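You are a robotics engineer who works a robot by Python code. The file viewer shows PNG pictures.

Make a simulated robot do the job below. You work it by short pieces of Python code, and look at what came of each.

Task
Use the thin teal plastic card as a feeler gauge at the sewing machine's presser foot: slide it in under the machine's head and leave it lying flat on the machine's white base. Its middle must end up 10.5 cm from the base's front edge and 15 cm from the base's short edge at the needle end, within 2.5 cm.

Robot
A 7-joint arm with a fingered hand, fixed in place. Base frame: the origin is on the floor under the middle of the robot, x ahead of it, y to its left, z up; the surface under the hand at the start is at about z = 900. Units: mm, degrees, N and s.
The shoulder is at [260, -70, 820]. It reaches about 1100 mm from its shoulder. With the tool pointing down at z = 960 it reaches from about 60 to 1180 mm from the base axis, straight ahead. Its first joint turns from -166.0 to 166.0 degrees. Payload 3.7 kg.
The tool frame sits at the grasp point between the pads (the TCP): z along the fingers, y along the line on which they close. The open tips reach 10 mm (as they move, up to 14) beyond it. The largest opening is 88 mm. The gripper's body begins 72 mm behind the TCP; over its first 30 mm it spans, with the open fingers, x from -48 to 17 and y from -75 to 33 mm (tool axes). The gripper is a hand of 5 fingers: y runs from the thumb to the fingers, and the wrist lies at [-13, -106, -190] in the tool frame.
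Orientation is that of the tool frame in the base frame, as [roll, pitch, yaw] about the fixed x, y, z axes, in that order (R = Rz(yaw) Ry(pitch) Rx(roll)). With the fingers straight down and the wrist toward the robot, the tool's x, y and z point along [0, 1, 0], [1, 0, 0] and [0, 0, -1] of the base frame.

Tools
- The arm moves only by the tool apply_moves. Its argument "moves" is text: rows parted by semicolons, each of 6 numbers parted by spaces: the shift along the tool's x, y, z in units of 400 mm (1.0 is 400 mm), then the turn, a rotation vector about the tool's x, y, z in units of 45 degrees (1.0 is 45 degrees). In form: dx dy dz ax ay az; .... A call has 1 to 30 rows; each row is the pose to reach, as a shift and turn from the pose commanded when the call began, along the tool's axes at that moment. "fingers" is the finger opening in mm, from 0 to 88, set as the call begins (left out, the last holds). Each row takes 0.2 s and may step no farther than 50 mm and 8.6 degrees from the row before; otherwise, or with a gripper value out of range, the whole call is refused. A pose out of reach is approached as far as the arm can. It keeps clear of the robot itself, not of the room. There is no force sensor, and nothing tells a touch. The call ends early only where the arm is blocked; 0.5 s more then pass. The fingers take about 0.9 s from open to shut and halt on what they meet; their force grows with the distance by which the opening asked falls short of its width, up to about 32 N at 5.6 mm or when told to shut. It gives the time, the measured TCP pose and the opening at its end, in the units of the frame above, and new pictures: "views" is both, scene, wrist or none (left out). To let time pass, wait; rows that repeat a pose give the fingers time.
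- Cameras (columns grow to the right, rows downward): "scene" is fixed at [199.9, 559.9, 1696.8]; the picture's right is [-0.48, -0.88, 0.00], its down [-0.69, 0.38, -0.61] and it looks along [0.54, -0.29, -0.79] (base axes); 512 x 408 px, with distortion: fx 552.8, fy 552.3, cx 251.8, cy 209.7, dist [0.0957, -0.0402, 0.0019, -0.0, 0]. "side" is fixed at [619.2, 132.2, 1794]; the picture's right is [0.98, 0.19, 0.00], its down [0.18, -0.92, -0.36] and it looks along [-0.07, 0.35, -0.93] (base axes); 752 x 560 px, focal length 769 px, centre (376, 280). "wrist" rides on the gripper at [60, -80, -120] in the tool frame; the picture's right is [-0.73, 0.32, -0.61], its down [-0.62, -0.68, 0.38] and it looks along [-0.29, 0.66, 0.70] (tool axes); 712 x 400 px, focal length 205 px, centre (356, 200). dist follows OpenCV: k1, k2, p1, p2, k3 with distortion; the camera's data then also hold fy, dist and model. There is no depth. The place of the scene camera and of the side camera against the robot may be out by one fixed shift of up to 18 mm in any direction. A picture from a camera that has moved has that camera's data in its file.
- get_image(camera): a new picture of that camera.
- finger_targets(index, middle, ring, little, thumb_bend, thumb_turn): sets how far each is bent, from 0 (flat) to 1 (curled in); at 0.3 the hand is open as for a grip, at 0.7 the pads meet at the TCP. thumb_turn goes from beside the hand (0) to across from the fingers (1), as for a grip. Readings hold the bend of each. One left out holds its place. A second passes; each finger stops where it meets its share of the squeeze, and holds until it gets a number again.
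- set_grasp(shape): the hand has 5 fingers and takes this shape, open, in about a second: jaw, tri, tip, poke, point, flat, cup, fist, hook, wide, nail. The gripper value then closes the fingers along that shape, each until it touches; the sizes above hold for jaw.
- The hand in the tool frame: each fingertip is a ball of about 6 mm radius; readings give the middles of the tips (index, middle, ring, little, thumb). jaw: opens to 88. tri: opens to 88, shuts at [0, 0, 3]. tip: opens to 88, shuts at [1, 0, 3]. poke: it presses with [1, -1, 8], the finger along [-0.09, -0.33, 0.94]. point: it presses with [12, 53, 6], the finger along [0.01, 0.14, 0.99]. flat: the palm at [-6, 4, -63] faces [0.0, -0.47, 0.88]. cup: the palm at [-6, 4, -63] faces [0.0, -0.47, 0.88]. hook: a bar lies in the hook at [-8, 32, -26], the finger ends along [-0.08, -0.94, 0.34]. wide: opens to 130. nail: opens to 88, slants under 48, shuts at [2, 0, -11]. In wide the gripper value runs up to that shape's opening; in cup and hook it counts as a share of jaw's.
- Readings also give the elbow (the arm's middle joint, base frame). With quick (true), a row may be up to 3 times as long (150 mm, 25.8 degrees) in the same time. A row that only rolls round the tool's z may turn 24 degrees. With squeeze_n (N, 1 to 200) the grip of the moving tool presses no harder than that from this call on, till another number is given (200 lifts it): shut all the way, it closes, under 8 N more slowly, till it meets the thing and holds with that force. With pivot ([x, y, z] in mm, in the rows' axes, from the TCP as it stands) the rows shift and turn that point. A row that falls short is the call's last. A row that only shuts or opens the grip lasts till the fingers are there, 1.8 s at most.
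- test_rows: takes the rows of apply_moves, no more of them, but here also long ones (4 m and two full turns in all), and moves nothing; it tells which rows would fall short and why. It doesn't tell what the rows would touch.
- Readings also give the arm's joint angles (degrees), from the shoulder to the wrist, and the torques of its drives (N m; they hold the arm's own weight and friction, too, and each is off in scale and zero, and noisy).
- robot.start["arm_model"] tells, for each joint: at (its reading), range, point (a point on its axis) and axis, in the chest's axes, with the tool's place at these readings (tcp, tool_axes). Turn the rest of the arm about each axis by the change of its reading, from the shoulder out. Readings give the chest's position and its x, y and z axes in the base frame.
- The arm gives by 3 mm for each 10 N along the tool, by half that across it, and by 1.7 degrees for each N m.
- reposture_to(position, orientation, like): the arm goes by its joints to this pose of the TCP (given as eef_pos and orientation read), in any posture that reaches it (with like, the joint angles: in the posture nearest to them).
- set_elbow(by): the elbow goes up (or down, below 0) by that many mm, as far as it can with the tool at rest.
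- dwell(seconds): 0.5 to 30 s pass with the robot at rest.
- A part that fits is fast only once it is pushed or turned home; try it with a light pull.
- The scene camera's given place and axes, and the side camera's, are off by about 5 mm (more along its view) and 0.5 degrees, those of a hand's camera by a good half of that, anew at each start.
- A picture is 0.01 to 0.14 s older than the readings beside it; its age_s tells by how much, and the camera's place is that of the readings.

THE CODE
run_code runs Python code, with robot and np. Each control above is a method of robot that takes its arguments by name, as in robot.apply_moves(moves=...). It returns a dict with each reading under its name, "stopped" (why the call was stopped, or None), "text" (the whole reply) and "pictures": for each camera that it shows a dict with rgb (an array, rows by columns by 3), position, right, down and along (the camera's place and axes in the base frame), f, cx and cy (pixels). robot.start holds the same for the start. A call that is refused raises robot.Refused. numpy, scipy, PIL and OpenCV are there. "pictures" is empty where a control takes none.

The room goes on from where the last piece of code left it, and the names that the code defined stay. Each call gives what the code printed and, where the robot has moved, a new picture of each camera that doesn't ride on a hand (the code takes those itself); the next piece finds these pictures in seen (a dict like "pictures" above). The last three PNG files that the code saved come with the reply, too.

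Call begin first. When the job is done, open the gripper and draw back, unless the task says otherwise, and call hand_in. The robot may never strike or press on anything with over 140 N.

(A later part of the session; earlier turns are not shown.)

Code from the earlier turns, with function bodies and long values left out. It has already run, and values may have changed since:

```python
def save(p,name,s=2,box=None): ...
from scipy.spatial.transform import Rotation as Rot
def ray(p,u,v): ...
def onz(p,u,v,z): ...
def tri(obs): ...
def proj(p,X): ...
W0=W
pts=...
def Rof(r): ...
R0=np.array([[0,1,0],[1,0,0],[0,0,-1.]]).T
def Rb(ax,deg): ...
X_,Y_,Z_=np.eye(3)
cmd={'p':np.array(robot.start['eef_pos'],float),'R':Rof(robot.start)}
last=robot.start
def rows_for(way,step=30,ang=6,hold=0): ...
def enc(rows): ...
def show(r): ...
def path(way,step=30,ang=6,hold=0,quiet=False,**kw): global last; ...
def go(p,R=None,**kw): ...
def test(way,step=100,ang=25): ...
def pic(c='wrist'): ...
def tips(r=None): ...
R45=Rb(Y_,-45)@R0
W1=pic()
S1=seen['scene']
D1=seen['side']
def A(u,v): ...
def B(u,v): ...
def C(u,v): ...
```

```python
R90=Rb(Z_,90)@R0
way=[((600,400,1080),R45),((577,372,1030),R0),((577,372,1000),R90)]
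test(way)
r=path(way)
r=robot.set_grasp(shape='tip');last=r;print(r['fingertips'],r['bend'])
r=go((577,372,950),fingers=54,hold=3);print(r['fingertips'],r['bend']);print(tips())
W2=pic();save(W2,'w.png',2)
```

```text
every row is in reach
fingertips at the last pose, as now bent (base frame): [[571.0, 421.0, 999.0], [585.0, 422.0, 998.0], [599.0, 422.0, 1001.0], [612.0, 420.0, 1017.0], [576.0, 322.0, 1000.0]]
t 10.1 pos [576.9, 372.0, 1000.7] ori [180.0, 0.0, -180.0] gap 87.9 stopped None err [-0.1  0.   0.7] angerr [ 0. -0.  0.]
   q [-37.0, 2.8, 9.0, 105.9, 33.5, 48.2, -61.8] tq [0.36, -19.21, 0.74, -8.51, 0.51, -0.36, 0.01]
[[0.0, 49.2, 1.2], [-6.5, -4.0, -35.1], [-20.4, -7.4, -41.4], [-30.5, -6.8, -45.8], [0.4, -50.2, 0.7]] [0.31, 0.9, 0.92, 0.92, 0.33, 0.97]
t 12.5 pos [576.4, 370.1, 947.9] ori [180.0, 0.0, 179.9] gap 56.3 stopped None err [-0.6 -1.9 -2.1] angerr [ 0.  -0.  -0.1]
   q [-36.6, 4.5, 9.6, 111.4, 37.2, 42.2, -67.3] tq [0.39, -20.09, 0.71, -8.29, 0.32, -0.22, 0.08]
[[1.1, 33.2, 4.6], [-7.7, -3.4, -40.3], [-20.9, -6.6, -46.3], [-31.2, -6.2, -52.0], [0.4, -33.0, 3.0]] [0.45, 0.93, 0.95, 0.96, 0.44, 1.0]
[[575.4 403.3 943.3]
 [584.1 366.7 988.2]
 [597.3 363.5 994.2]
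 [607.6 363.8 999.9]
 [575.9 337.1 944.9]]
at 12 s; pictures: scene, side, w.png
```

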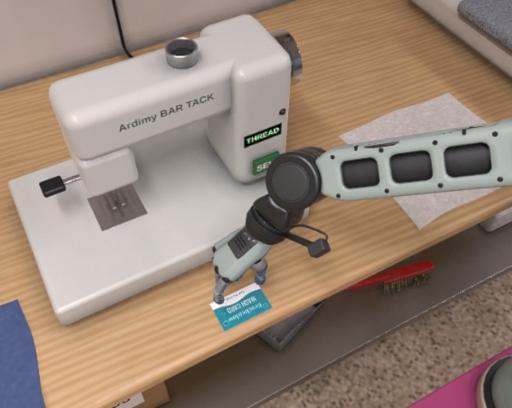

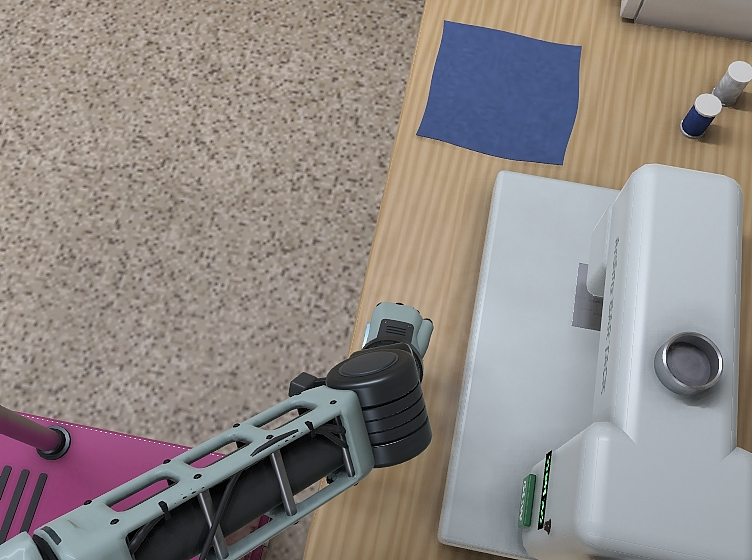

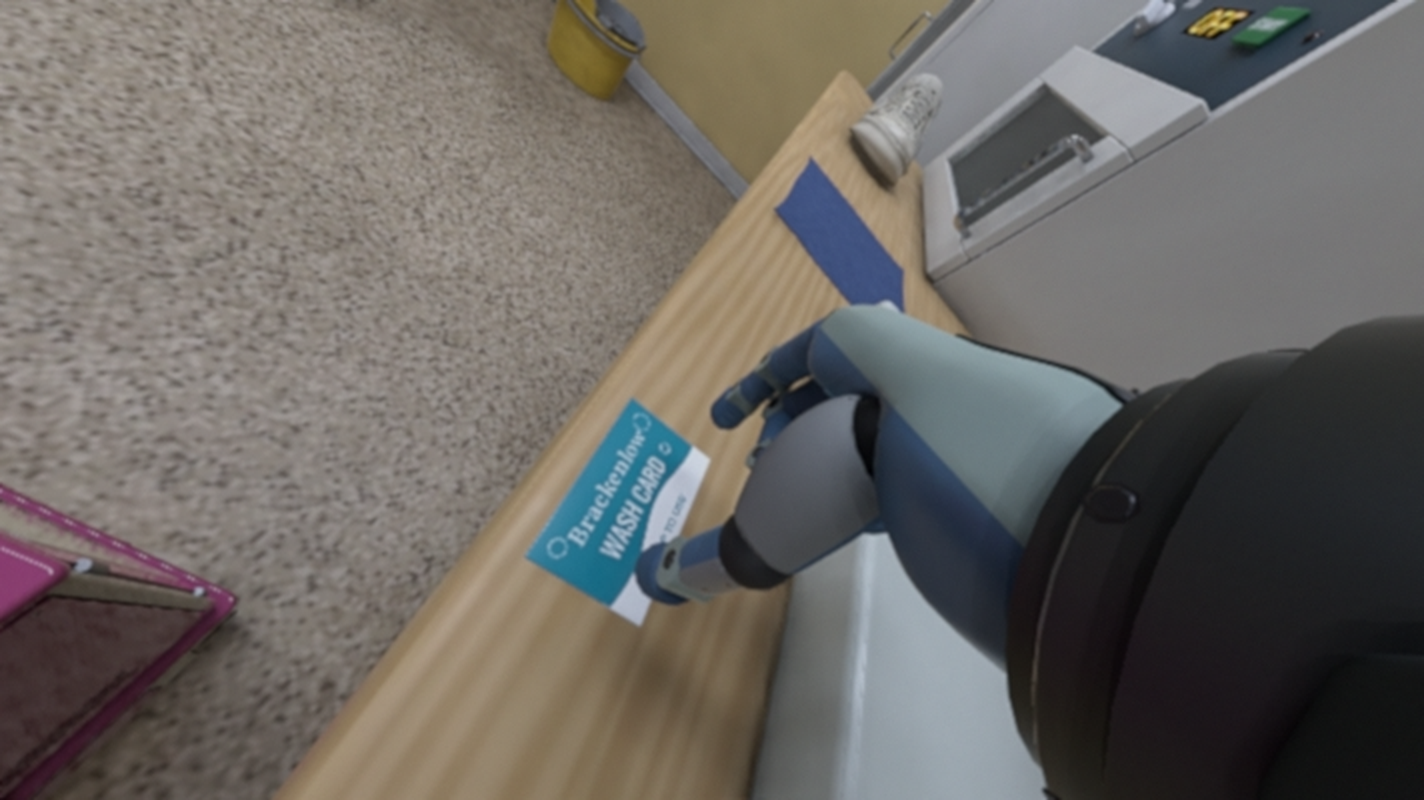

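```python
r=robot.dwell(seconds=0.5);last=r;show(r)
W2=pic()
def P(p,u,v,s=2): return (p,u/s-.5,v/s-.5)
w2={'card far left':(710,458),'card far right':(640,627),'card near right':(526,558),'card near left':(632,398)}
for k,q in w2.items():
    print(k,onz(*P(W2,*q),901),*tri([P(W2,*q),P(W0,*pts[k][2])]))
for q in [(275,799),(500,505),(735,203)]: print('edge',onz(*P(W2,*q),897))
for t in tips()[[0,4]]: print(proj(W2,t)*2+1,proj(seen['scene'],t))
save(seen['scene'],'b.png',10,(195,240,295,340))
save(W2,'a.png',6,(250,170,420,330))
```

```text
t 13.0 pos [576.4, 370.1, 948.0] ori [180.0, 0.0, 179.9] gap 56.8 stopped None err [-0.6 -1.9 -2. ] angerr [ 0.  -0.  -0.1]
   q [-36.6, 4.5, 9.6, 111.3, 37.2, 42.2, -67.3] tq [-0.09, -19.99, 0.85, -8.45, 0.31, -0.25, 0.03]
card far left [598.9 415.1 901. ] [599.  414.8 901.5] [0.3 0.3]
card far right [599.8 327.5 901. ] [600.  327.8 900. ] [0.3 0.3]
card near right [546.1 327.6 901. ] [547.  328.5 897.8] [0.4 0.4]
card near left [545.6 413.8 901. ] [546.1 412.7 902.8] [0.8 0.8]
edge [528.7 255.4 897. ]
edge [527.5 339.3 897. ]
edge [525.7 650.9 897. ]
[720.3 419.3] [224.3 303.3]
[661.3 562.2] [262.2 284.2]
at 13 s; pictures: scene, side, b.png, a.png
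```

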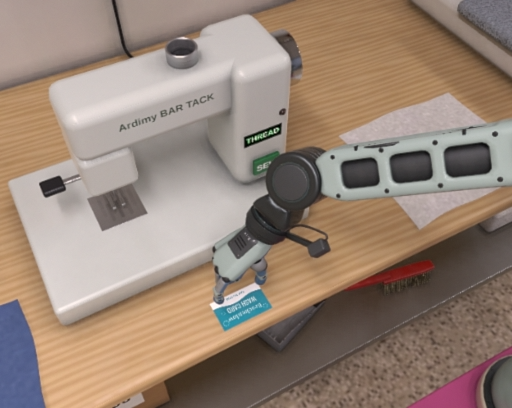

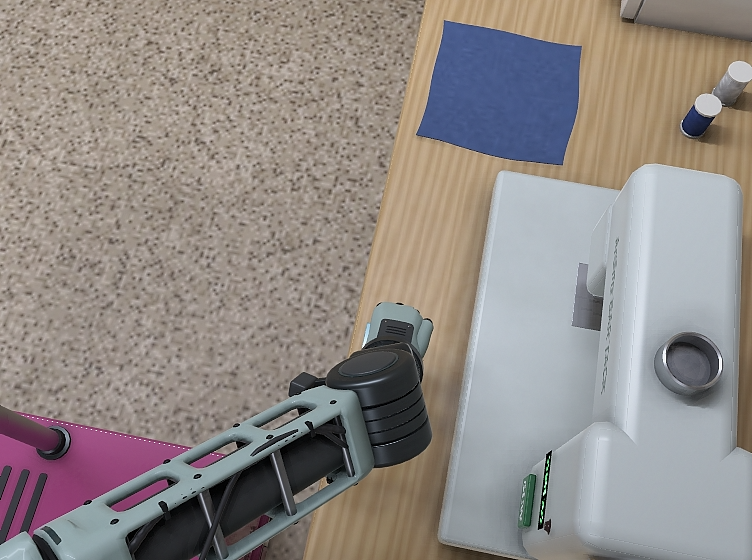

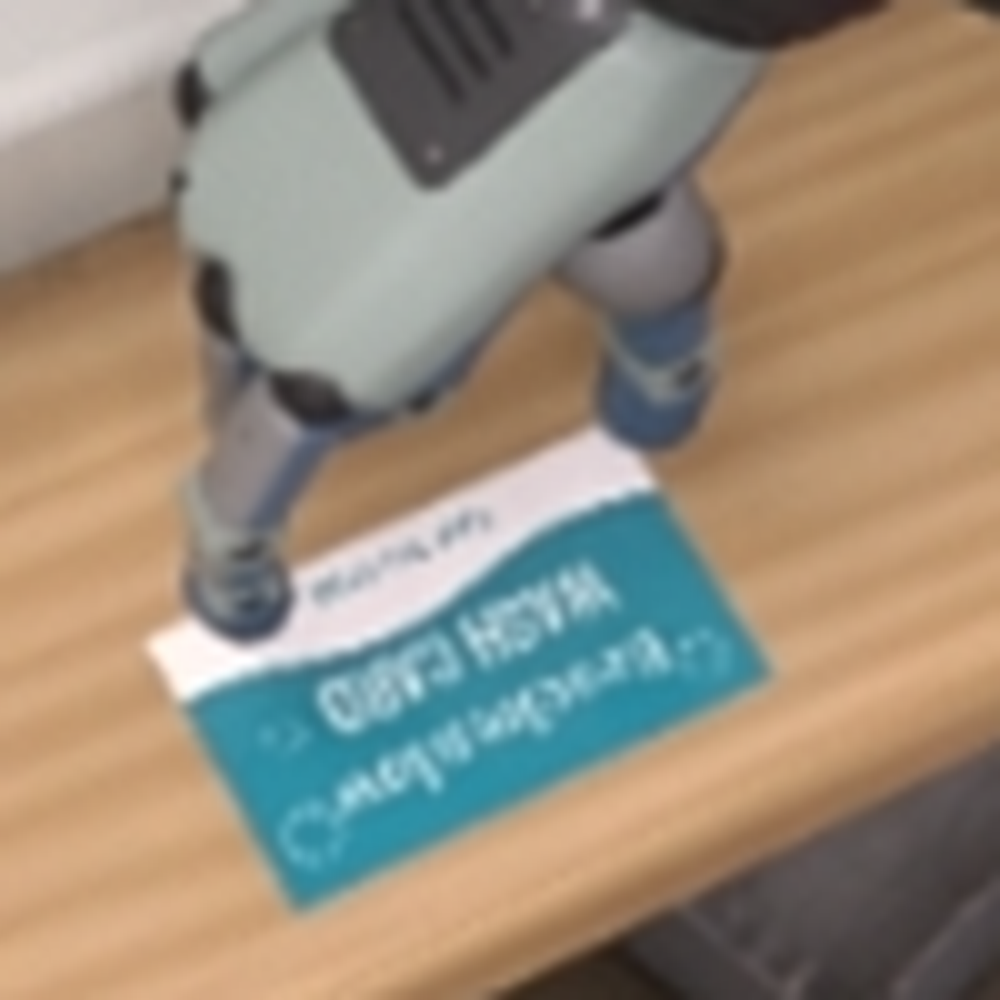

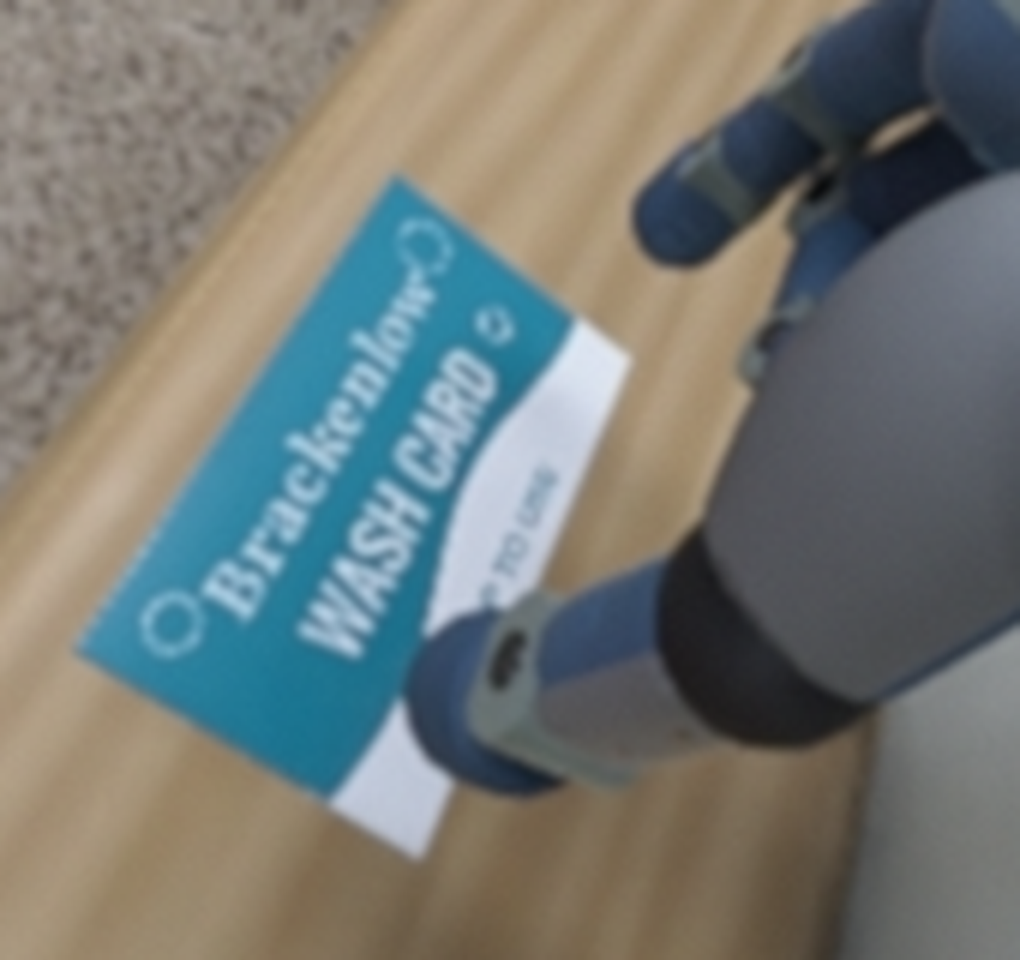

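```python
AM=robot.start['arm_model']
def jac(r):
    q=np.radians(np.array(r['joint angles'])-np.array(AM['at']))
    Rr=np.eye(3);t=np.zeros(3);ax=[];pt=[]
    for i in range(7):
        a=Rr@np.array(AM['axis'][i]);p=Rr@np.array(AM['point'][i])+t
        ax.append(a);pt.append(p)
        Q=Rot.from_rotvec(a/np.linalg.norm(a)*q[i]).as_matrix()
        Rr=Q@Rr;t=Q@(t-p)+p
    tcp=Rr@np.array(AM['tcp'])+t
    return np.array([np.cross(a,(tcp-p)/1000) for a,p in zip(ax,pt)])
def force(r,ref):
    d=np.array(r['joint torques'])-np.array(ref['joint torques'])
    return -np.linalg.lstsq(jac(r),d,rcond=None)[0]
def line(r,ref): print('cmd',cmd['p'],'pos',r['eef_pos'],'F',force(r,ref),'tips',r['fingertips'][0],r['fingertips'][4],r['bend'],r['stopped'])
r=go((573.5,372,925),step=10,hold=1)
ref=go((573.5,372,921),step=4,hold=1)
for z in (919,917,915.5,914,912.5):
    r=go((573.5,372,z),hold=1,quiet=True);line(r,ref)
    if force(r,ref)[2]>4: break
W3=pic();save(W3,'a.png',6,(250,150,420,330))
```

```text
t 14.0 pos [572.9, 372.0, 923.9] ori [180.0, 0.0, 179.9] gap 56.8 stopped None err [-0.6  0.  -1.1] angerr [ 0.  -0.  -0.1]
   q [-36.5, 5.4, 10.2, 113.8, 39.2, 39.2, -69.9] tq [-0.02, -20.3, 0.51, -8.09, 0.41, -0.24, -0.01]
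t 14.6 pos [571.9, 372.7, 919.8] ori [180.0, 0.0, -180.0] gap 56.8 stopped None err [-1.6  0.7 -1.2] angerr [ 0. -0.  0.]
   q [-36.5, 5.6, 10.3, 114.2, 39.5, 38.8, -70.3] tq [-0.31, -20.61, 0.97, -8.19, 0.42, -0.35, 0.0]
cmd [573.5 372.  919. ] pos [572.0, 371.1, 918.4] F [ 0.8  1.  -0.3] tips [1.1, 33.2, 4.6] [0.4, -33.0, 3.0] [0.45, 0.93, 0.95, 0.96, 0.44, 1.0] None
cmd [573.5 372.  917. ] pos [573.3, 371.0, 917.9] F [-0.3  0.9 -0.1] tips [1.1, 33.2, 4.6] [0.4, -33.0, 3.0] [0.45, 0.93, 0.95, 0.96, 0.44, 1.0] None
cmd [573.5 372.  915.5] pos [572.2, 372.0, 916.8] F [-0.2 -0.8  0. ] tips [1.1, 33.2, 4.6] [0.4, -33.0, 3.0] [0.45, 0.93, 0.95, 0.96, 0.44, 1.0] None
cmd [573.5 372.  914. ] pos [572.5, 371.7, 914.3] F [-0.3  0.4  0.5] tips [1.1, 33.2, 4.6] [0.4, -33.0, 3.0] [0.45, 0.93, 0.95, 0.96, 0.44, 1.0] None
cmd [573.5 372.  912.5] pos [571.6, 372.7, 912.6] F [-0.2  0.1 -0. ] tips [1.1, 33.2, 4.6] [0.4, -33.0, 3.0] [0.45, 0.93, 0.95, 0.96, 0.44, 1.0] None
at 18 s; pictures: scene, side, a.png
```

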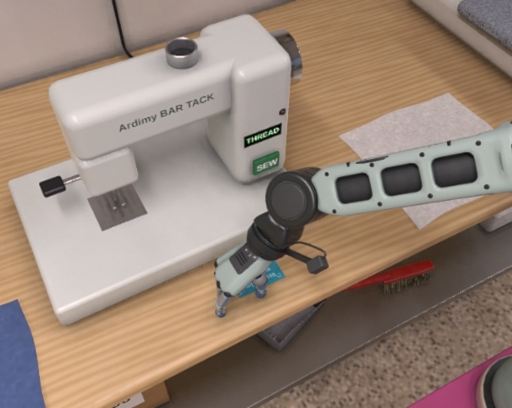

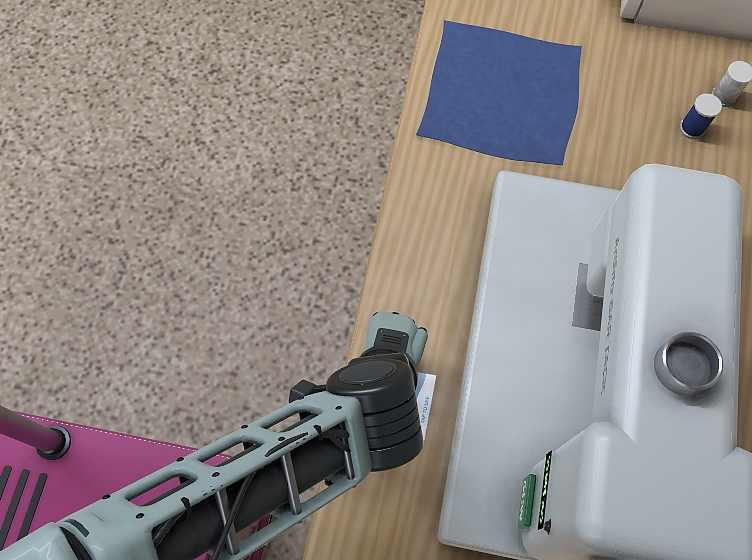

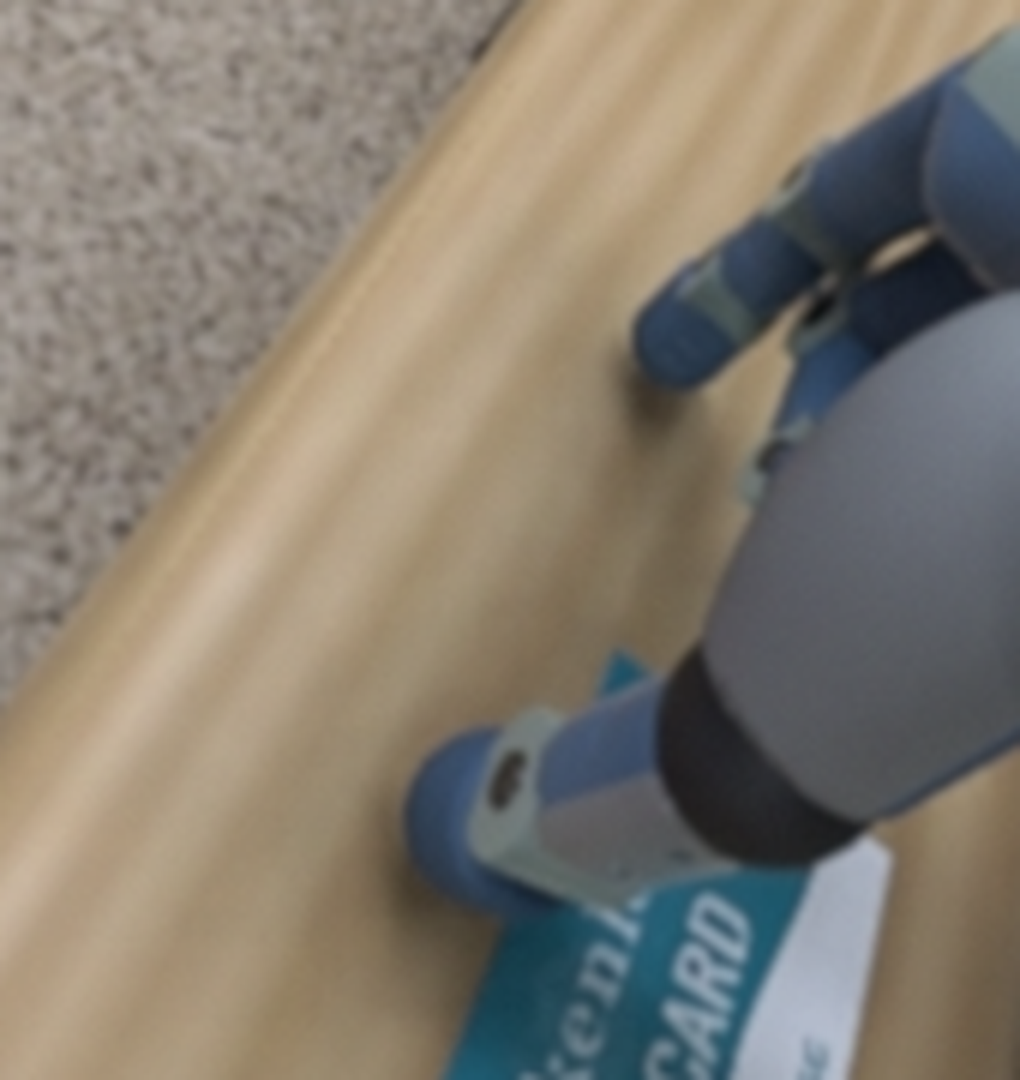

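```python
save(W3,'c.png',2)
r=go((573.5,372,965),step=20,hold=1)
r=go((545,290,985),step=25,hold=1)
W4=pic();save(W4,'w.png',2)
S4=pic('scene');save(S4,'b.png',3)
```

```text
t 18.5 pos [571.6, 371.3, 963.9] ori [180.0, 0.0, -180.0] gap 56.8 stopped None err [-1.9 -0.7 -1.1] angerr [ 0. -0.  0.]
   q [-36.4, 3.6, 10.1, 110.2, 35.9, 43.7, -65.2] tq [-0.24, -18.94, 0.94, -8.07, 0.37, -0.24, 0.06]
t 20.0 pos [545.2, 289.9, 985.6] ori [180.0, 0.0, 179.9] gap 56.7 stopped None err [ 0.2 -0.1  0.6] angerr [ 0.  -0.  -0.1]
   q [-32.9, -6.4, 7.0, 117.8, 38.4, 49.6, -70.7] tq [-0.24, -12.33, 0.75, -8.64, 0.32, -0.09, 0.04]
at 20 s; pictures: scene, side, c.png, w.png, b.png
```

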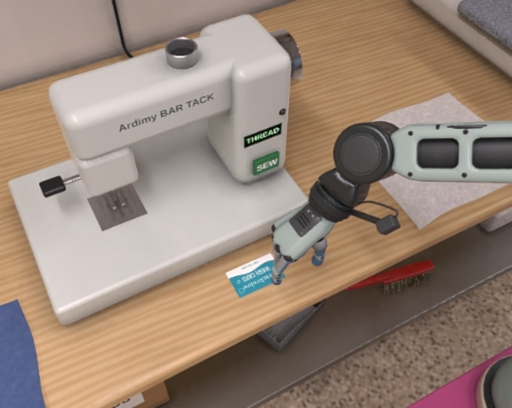

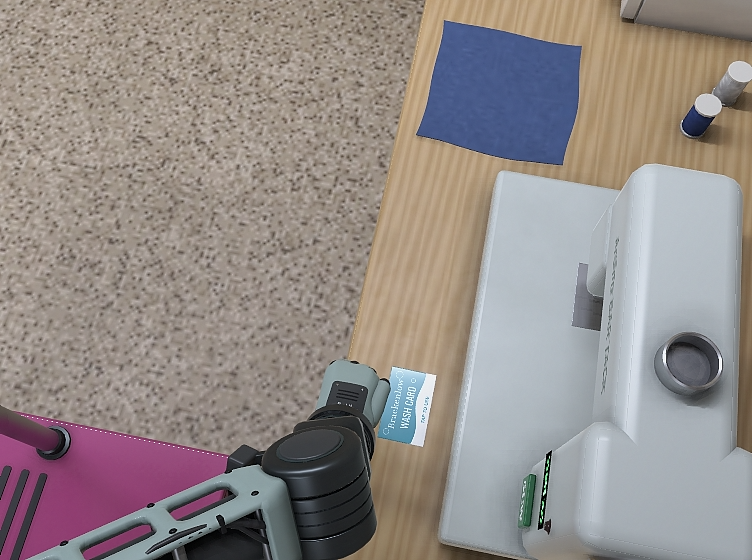

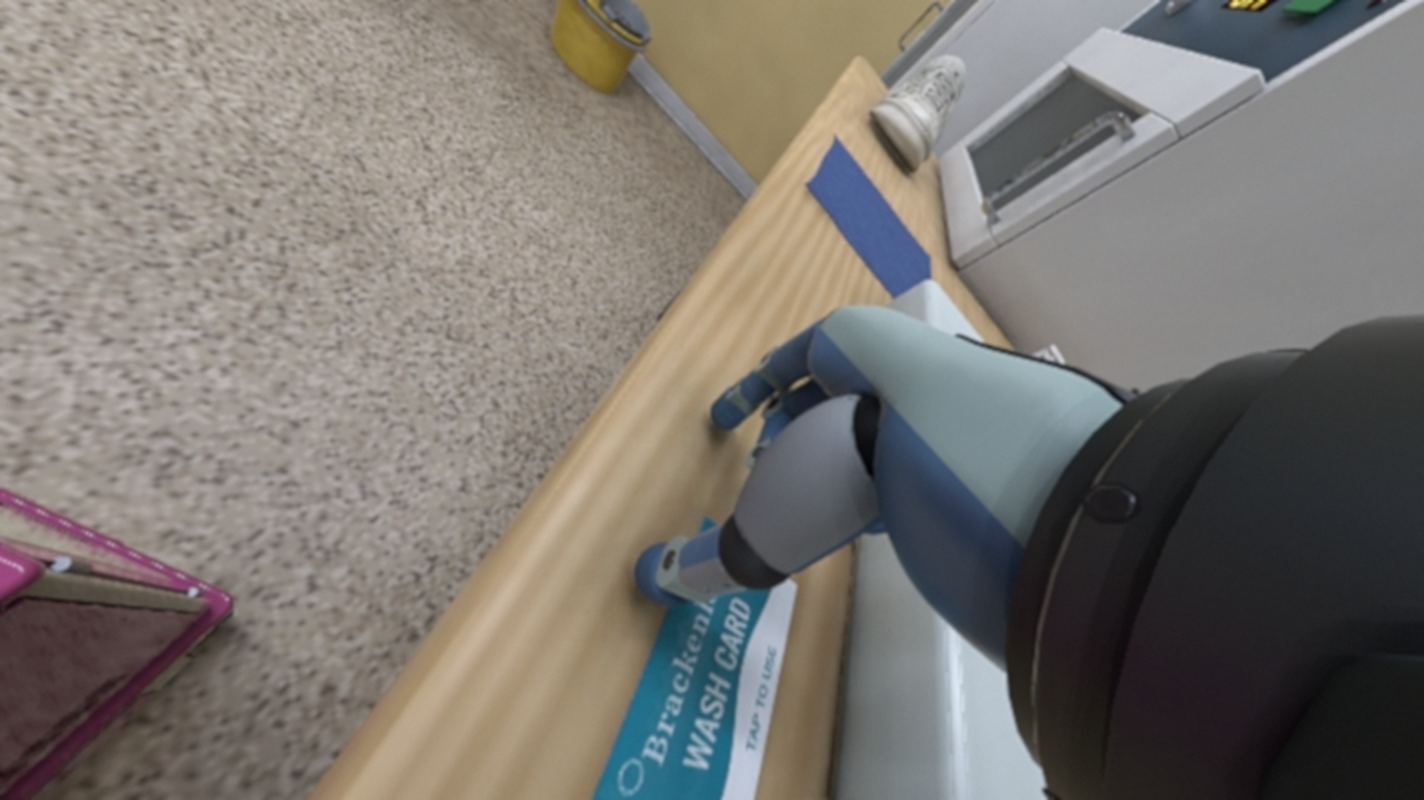

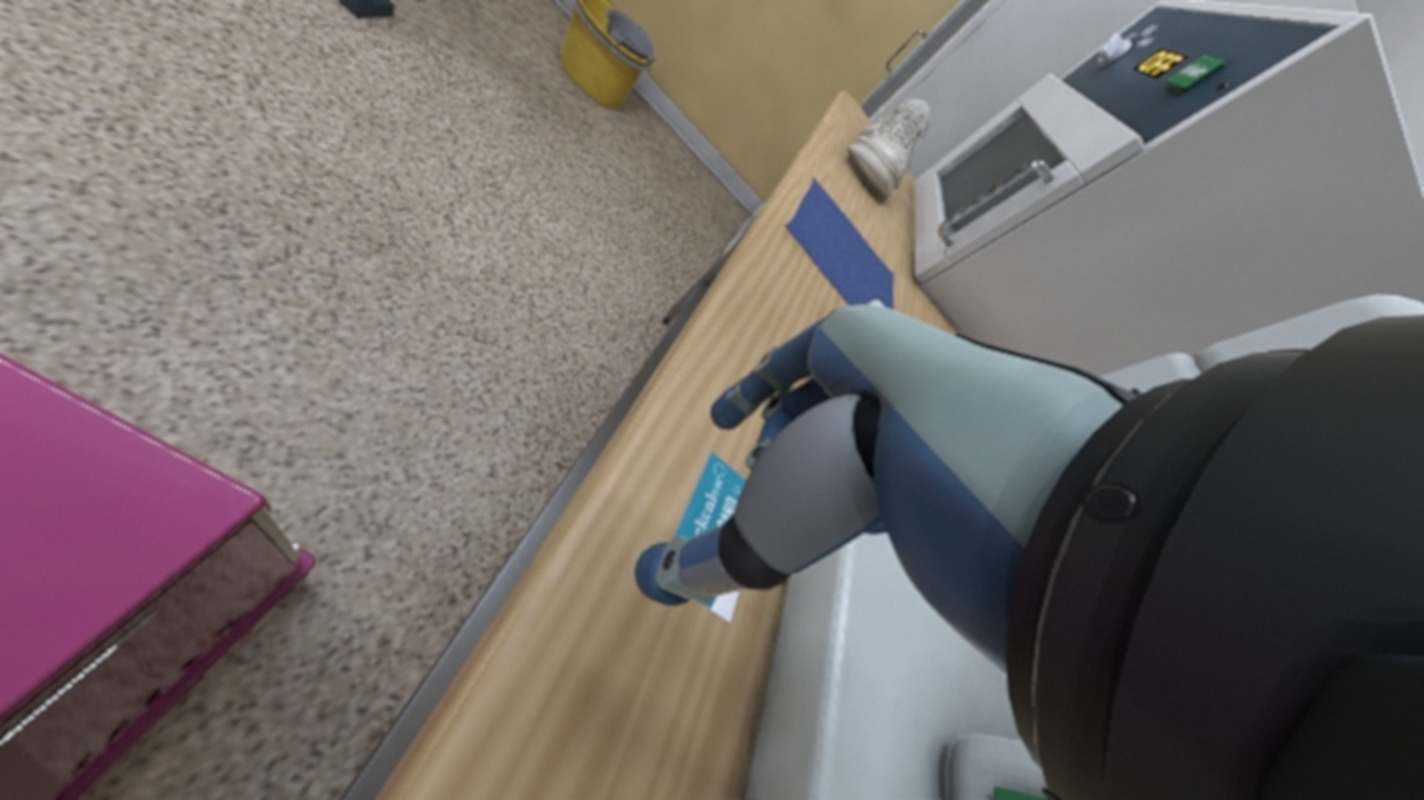

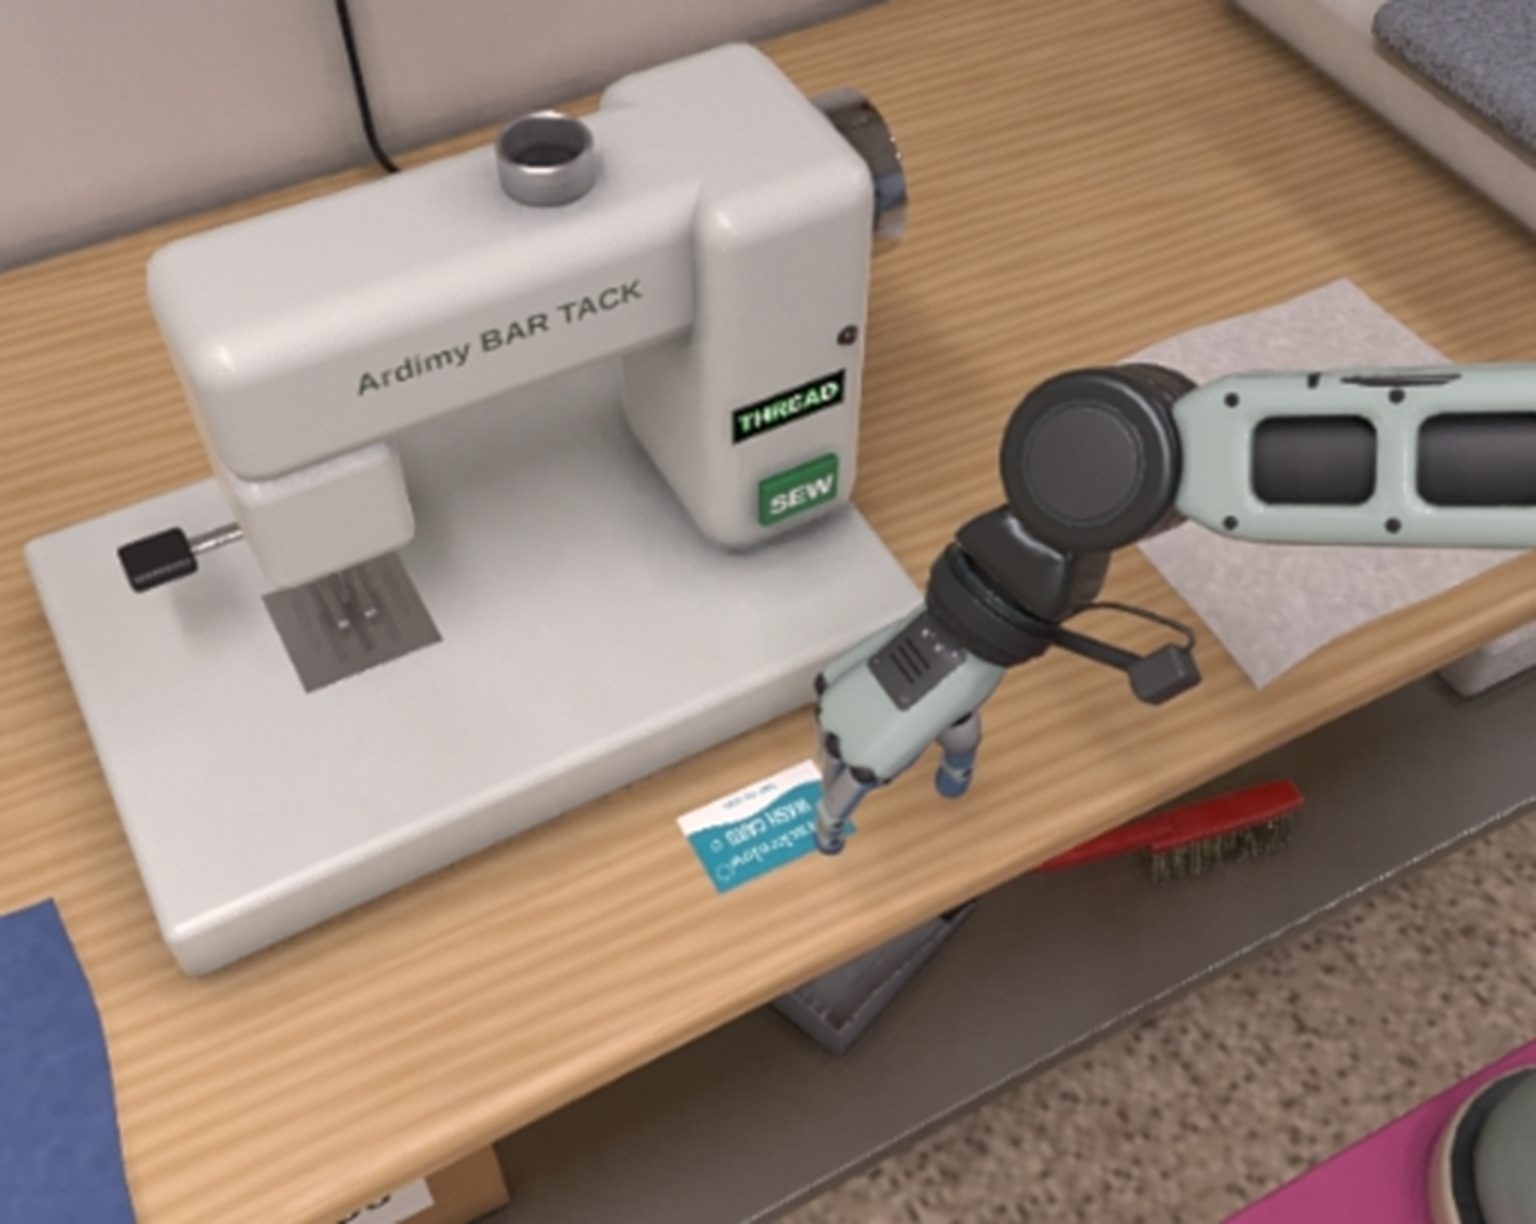

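```python
D4=seen['side']
OFF=np.array([-6.5,-0.5,0])
cs=np.array([onz(D4,u,v,901)+OFF for u,v in [(391,367),(436,374.5),(424,446),(379,438)]]);print(cs,cs.mean(0))
print(onz(*P(W4,714,452),901),onz(*P(W4,729,622),901))
c=cs.mean(0)
r=go((c[0]-1,c[1],960),step=25,hold=1)
r=go((c[0]-1,c[1],935),step=15,hold=1)
W5=pic();save(W5,'w.png',2)
```

```text
[[585.  364.  901. ]
 [639.2 365.4 901. ]
 [639.6 279.8 901. ]
 [587.2 278.7 901. ]] [612.7 322.  901. ]
[587.2 366.6 901. ] [637.7 279.3 901. ]
t 21.2 pos [610.9, 320.1, 960.9] ori [-179.9, -0.1, 179.9] gap 56.7 stopped None err [-0.8 -1.9  0.9] angerr [-0.1  0.1 -0.1]
   q [-32.0, 3.1, 6.4, 111.1, 38.9, 48.1, -73.8] tq [-0.1, -20.1, 0.81, -7.88, 0.39, -0.18, -0.01]
t 22.3 pos [609.9, 320.8, 934.7] ori [180.0, 0.0, 179.9] gap 56.7 stopped None err [-1.8 -1.2 -0.3] angerr [ 0.  -0.  -0.1]
   q [-31.7, 4.1, 6.6, 113.6, 40.9, 45.3, -76.9] tq [0.25, -19.9, 0.38, -7.56, 0.45, -0.01, 0.02]
at 22 s; pictures: scene, side, w.png
```

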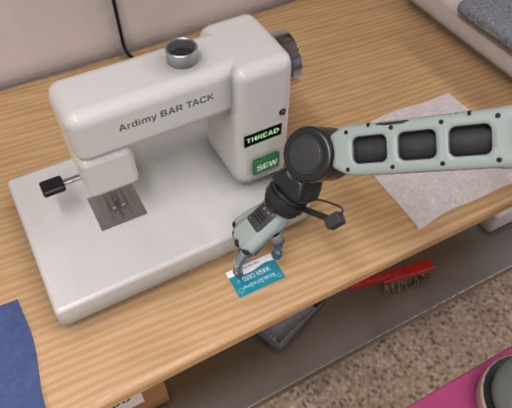

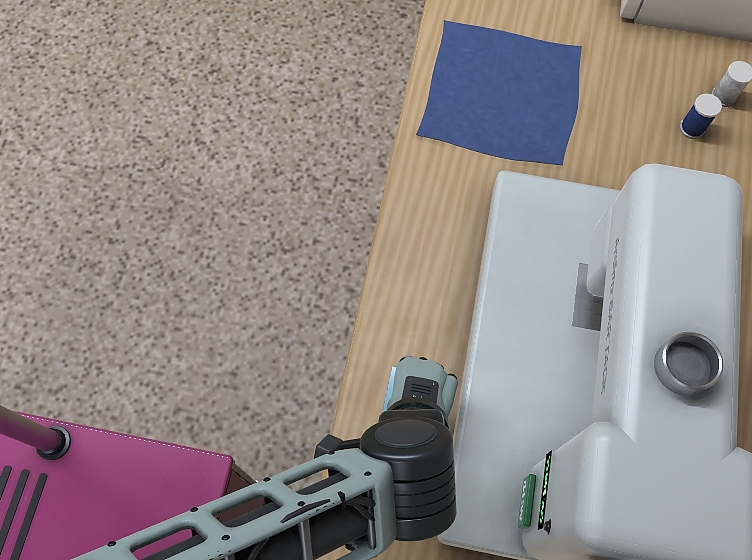

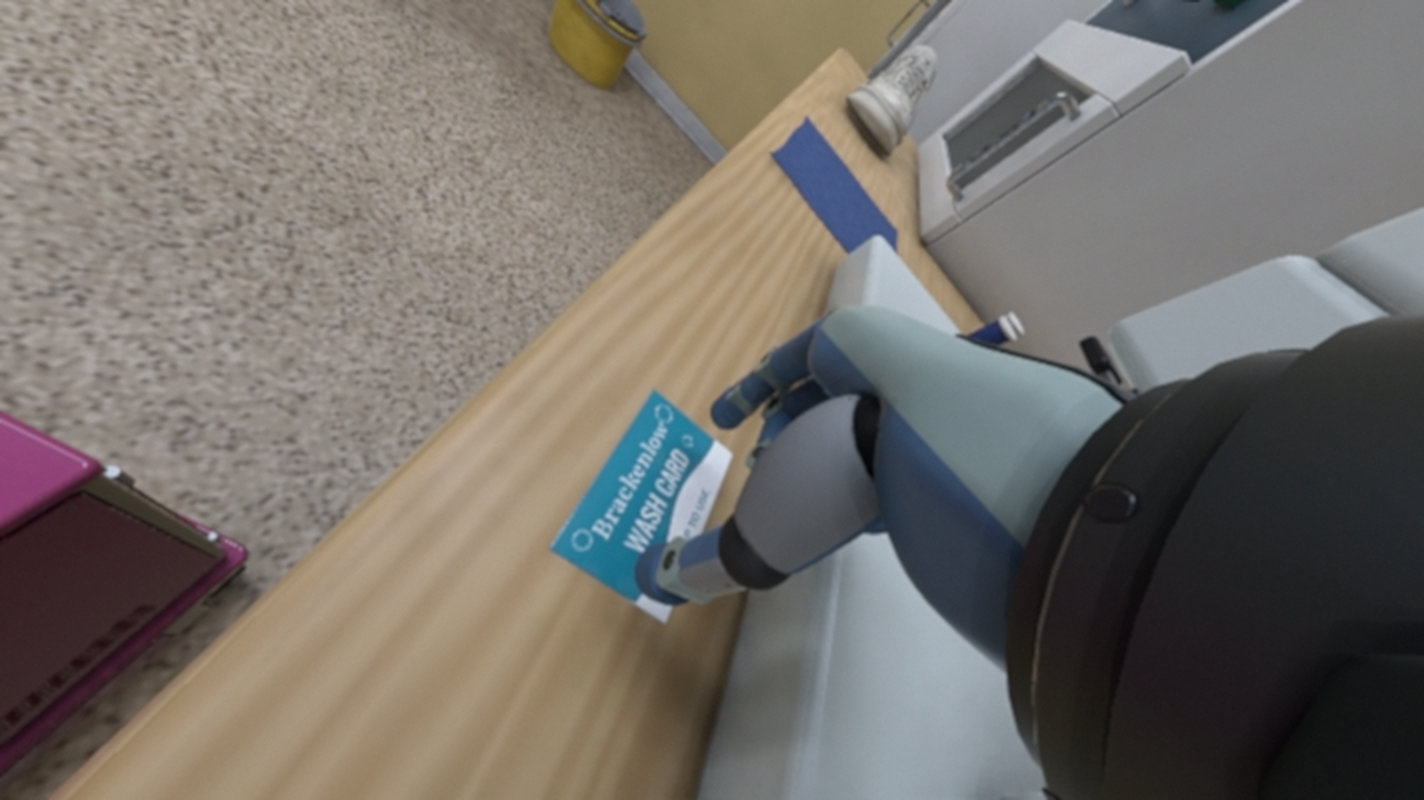

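```python
cs=np.array([onz(*P(W5,*q),901) for q in [(654,390),(732,454),(665,623),(550,549)]]);print(cs,cs.mean(0))
c=cs.mean(0)+np.array([1.5,1,0])
ref=go((c[0],c[1],918),step=8,hold=1)
for z in (914,912,910.5,909,908):
    r=go((c[0],c[1],z),hold=1,quiet=True);line(r,ref)
    if force(r,ref)[2]>4: break
W6=pic();save(W6,'a.png',6,(250,150,420,330))
```

```text
[[584.8 365.1 901. ]
 [638.1 365.2 901. ]
 [637.2 279.1 901. ]
 [583.7 280.  901. ]] [611.  322.3 901. ]
t 23.1 pos [611.6, 322.2, 918.4] ori [180.0, -0.1, 179.9] gap 56.7 stopped None err [-0.9 -1.1  0.4] angerr [ 0.   0.1 -0.1]
   q [-31.7, 5.2, 7.0, 114.9, 42.3, 43.3, -78.8] tq [0.26, -20.52, 0.98, -7.81, 0.35, -0.1, -0.02]
cmd [612.5 323.3 914. ] pos [613.3, 322.6, 914.9] F [ 0.8  0.7 -0.7] tips [1.1, 33.2, 4.6] [0.4, -33.0, 3.0] [0.45, 0.93, 0.95, 0.96, 0.44, 1.0] None
cmd [612.5 323.3 912. ] pos [611.5, 321.5, 913.3] F [-0.3 -0.4  0.5] tips [1.1, 33.2, 4.6] [0.4, -33.0, 3.0] [0.45, 0.93, 0.95, 0.96, 0.44, 1.0] None
cmd [612.5 323.3 910.5] pos [612.6, 322.3, 910.8] F [-0.  -0.2  0. ] tips [1.1, 33.2, 4.6] [0.4, -33.0, 3.0] [0.45, 0.93, 0.95, 0.96, 0.44, 1.0] None
cmd [612.5 323.3 909. ] pos [611.8, 324.6, 909.6] F [-0.9 -1.7  1.4] tips [0.9, 15.4, 2.2] [0.4, -19.3, 1.5] [0.62, 0.95, 0.97, 0.98, 0.57, 1.0] None
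cmd [612.5 323.3 908. ] pos [611.6, 323.6, 910.0] F [-0.4  0.3  3. ] tips [-1.1, 33.6, 2.5] [-0.2, -34.1, 1.3] [0.45, 0.93, 0.95, 0.96, 0.45, 1.0] None
at 27 s; pictures: scene, side, a.png
```

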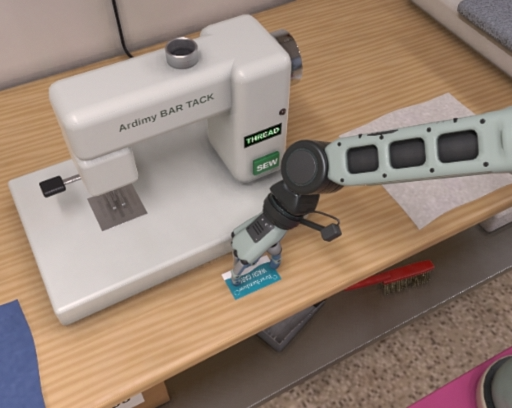

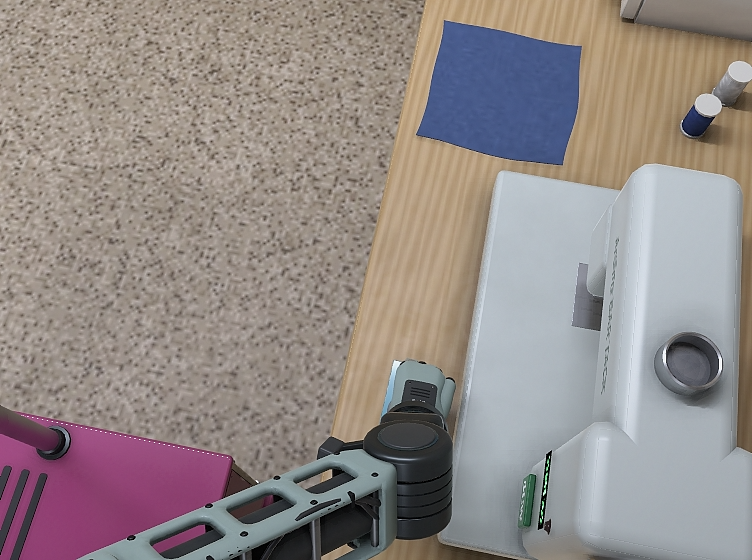

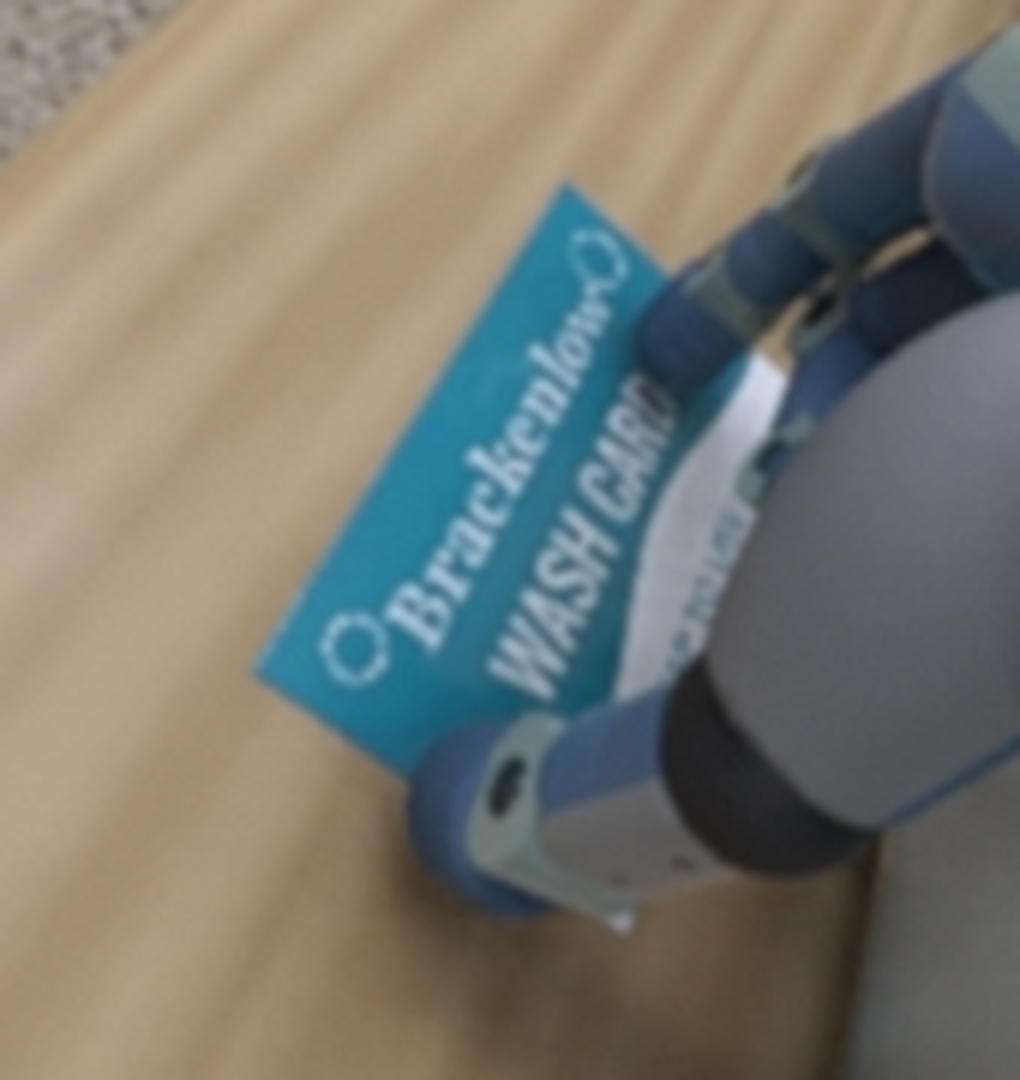

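```python
def Z(p,u,v,box=(250,150),s=6): return (p,box[0]+u/s-.5,box[1]+v/s-.5)
cs=np.array([onz(*Z(W6,*q),901) for q in [(567,178),(625,937),(250,668)]]);print(cs,(cs[0]+cs[1])/2)
r=robot.dwell(seconds=0.5);last=r;line(r,ref);print(tips()[[0,4]])
save(pic('scene'),'b.png',10,(205,225,305,325))
```

```text
[[586.3 374.6 901. ]
 [638.1 286.2 901. ]
 [583.6 288.4 901. ]] [612.2 330.4 901. ]
cmd [612.5 323.3 908. ] pos [611.7, 323.6, 910.5] F [-0.6 -0.7  4.1] tips [-0.4, 32.1, 4.5] [-0.2, -34.1, 1.3] [0.46, 0.93, 0.95, 0.96, 0.46, 1.0] None
[[612.1 355.7 906.2]
 [611.9 289.5 909. ]]
at 27 s; pictures: scene, side, b.png
```

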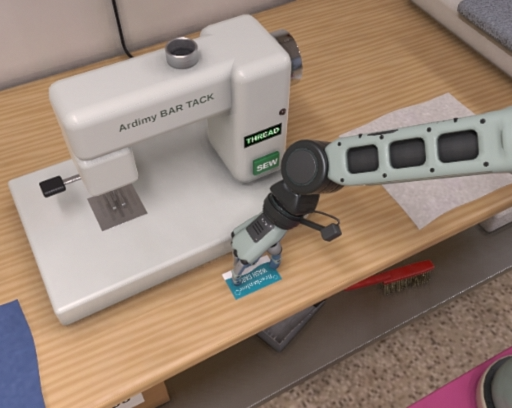

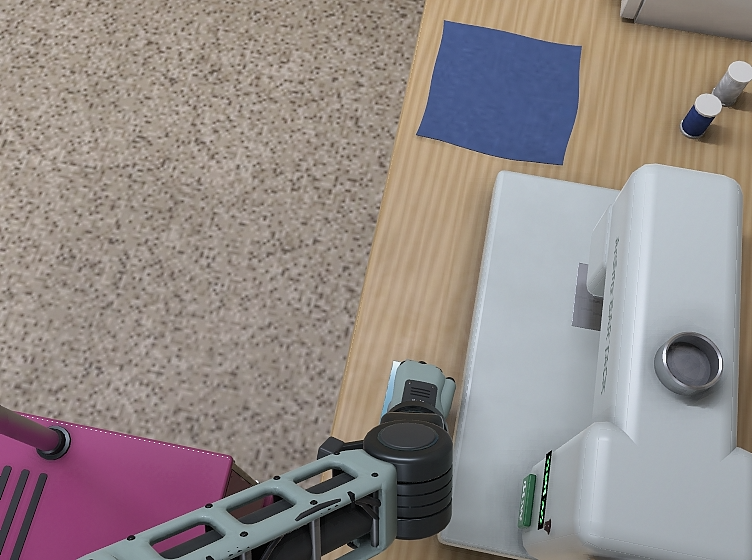

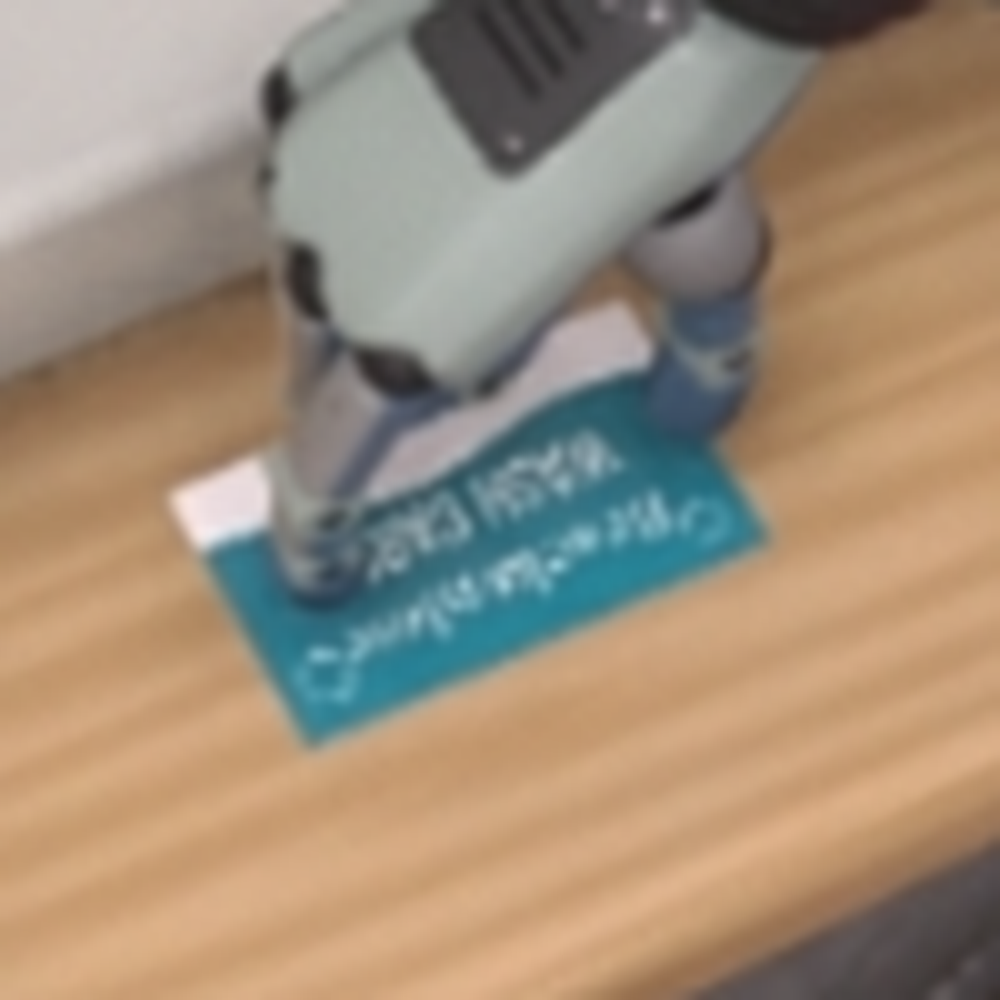

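```python
r=go((612.5,323.3,922),step=7,hold=1)
r=robot.finger_targets(index=0.47,thumb_bend=0.46);last=r;print(r['fingertips'],r['bend']);show(r)
W7=pic();save(W7,'a.png',6,(250,150,420,330))
```

```text
t 28.4 pos [613.1, 322.4, 923.3] ori [-180.0, 0.0, -179.9] gap 51.9 stopped None err [ 0.6 -0.9  1.3] angerr [-0.  -0.   0.1]
   q [-31.6, 5.2, 7.1, 114.5, 41.9, 43.7, -78.3] tq [0.32, -19.81, 0.87, -8.28, 0.32, -0.14, 0.08]
[[5.1, 31.3, 3.5], [-6.8, -3.2, -39.1], [-20.7, -6.4, -46.1], [-30.7, -7.0, -51.9], [-0.2, -34.1, 1.3]] [0.48, 0.93, 0.95, 0.96, 0.46, 1.0]
t 29.2 pos [613.2, 322.5, 923.2] ori [-180.0, 0.0, -180.0] gap 49.7 stopped None err [ 0.7 -0.8  1.2] angerr [-0.  0.  0.]
   q [-31.6, 5.2, 7.1, 114.4, 41.9, 43.6, -78.3] tq [0.43, -20.43, 0.52, -8.36, 0.35, -0.13, 0.04]
at 29 s; pictures: scene, side, a.png
```

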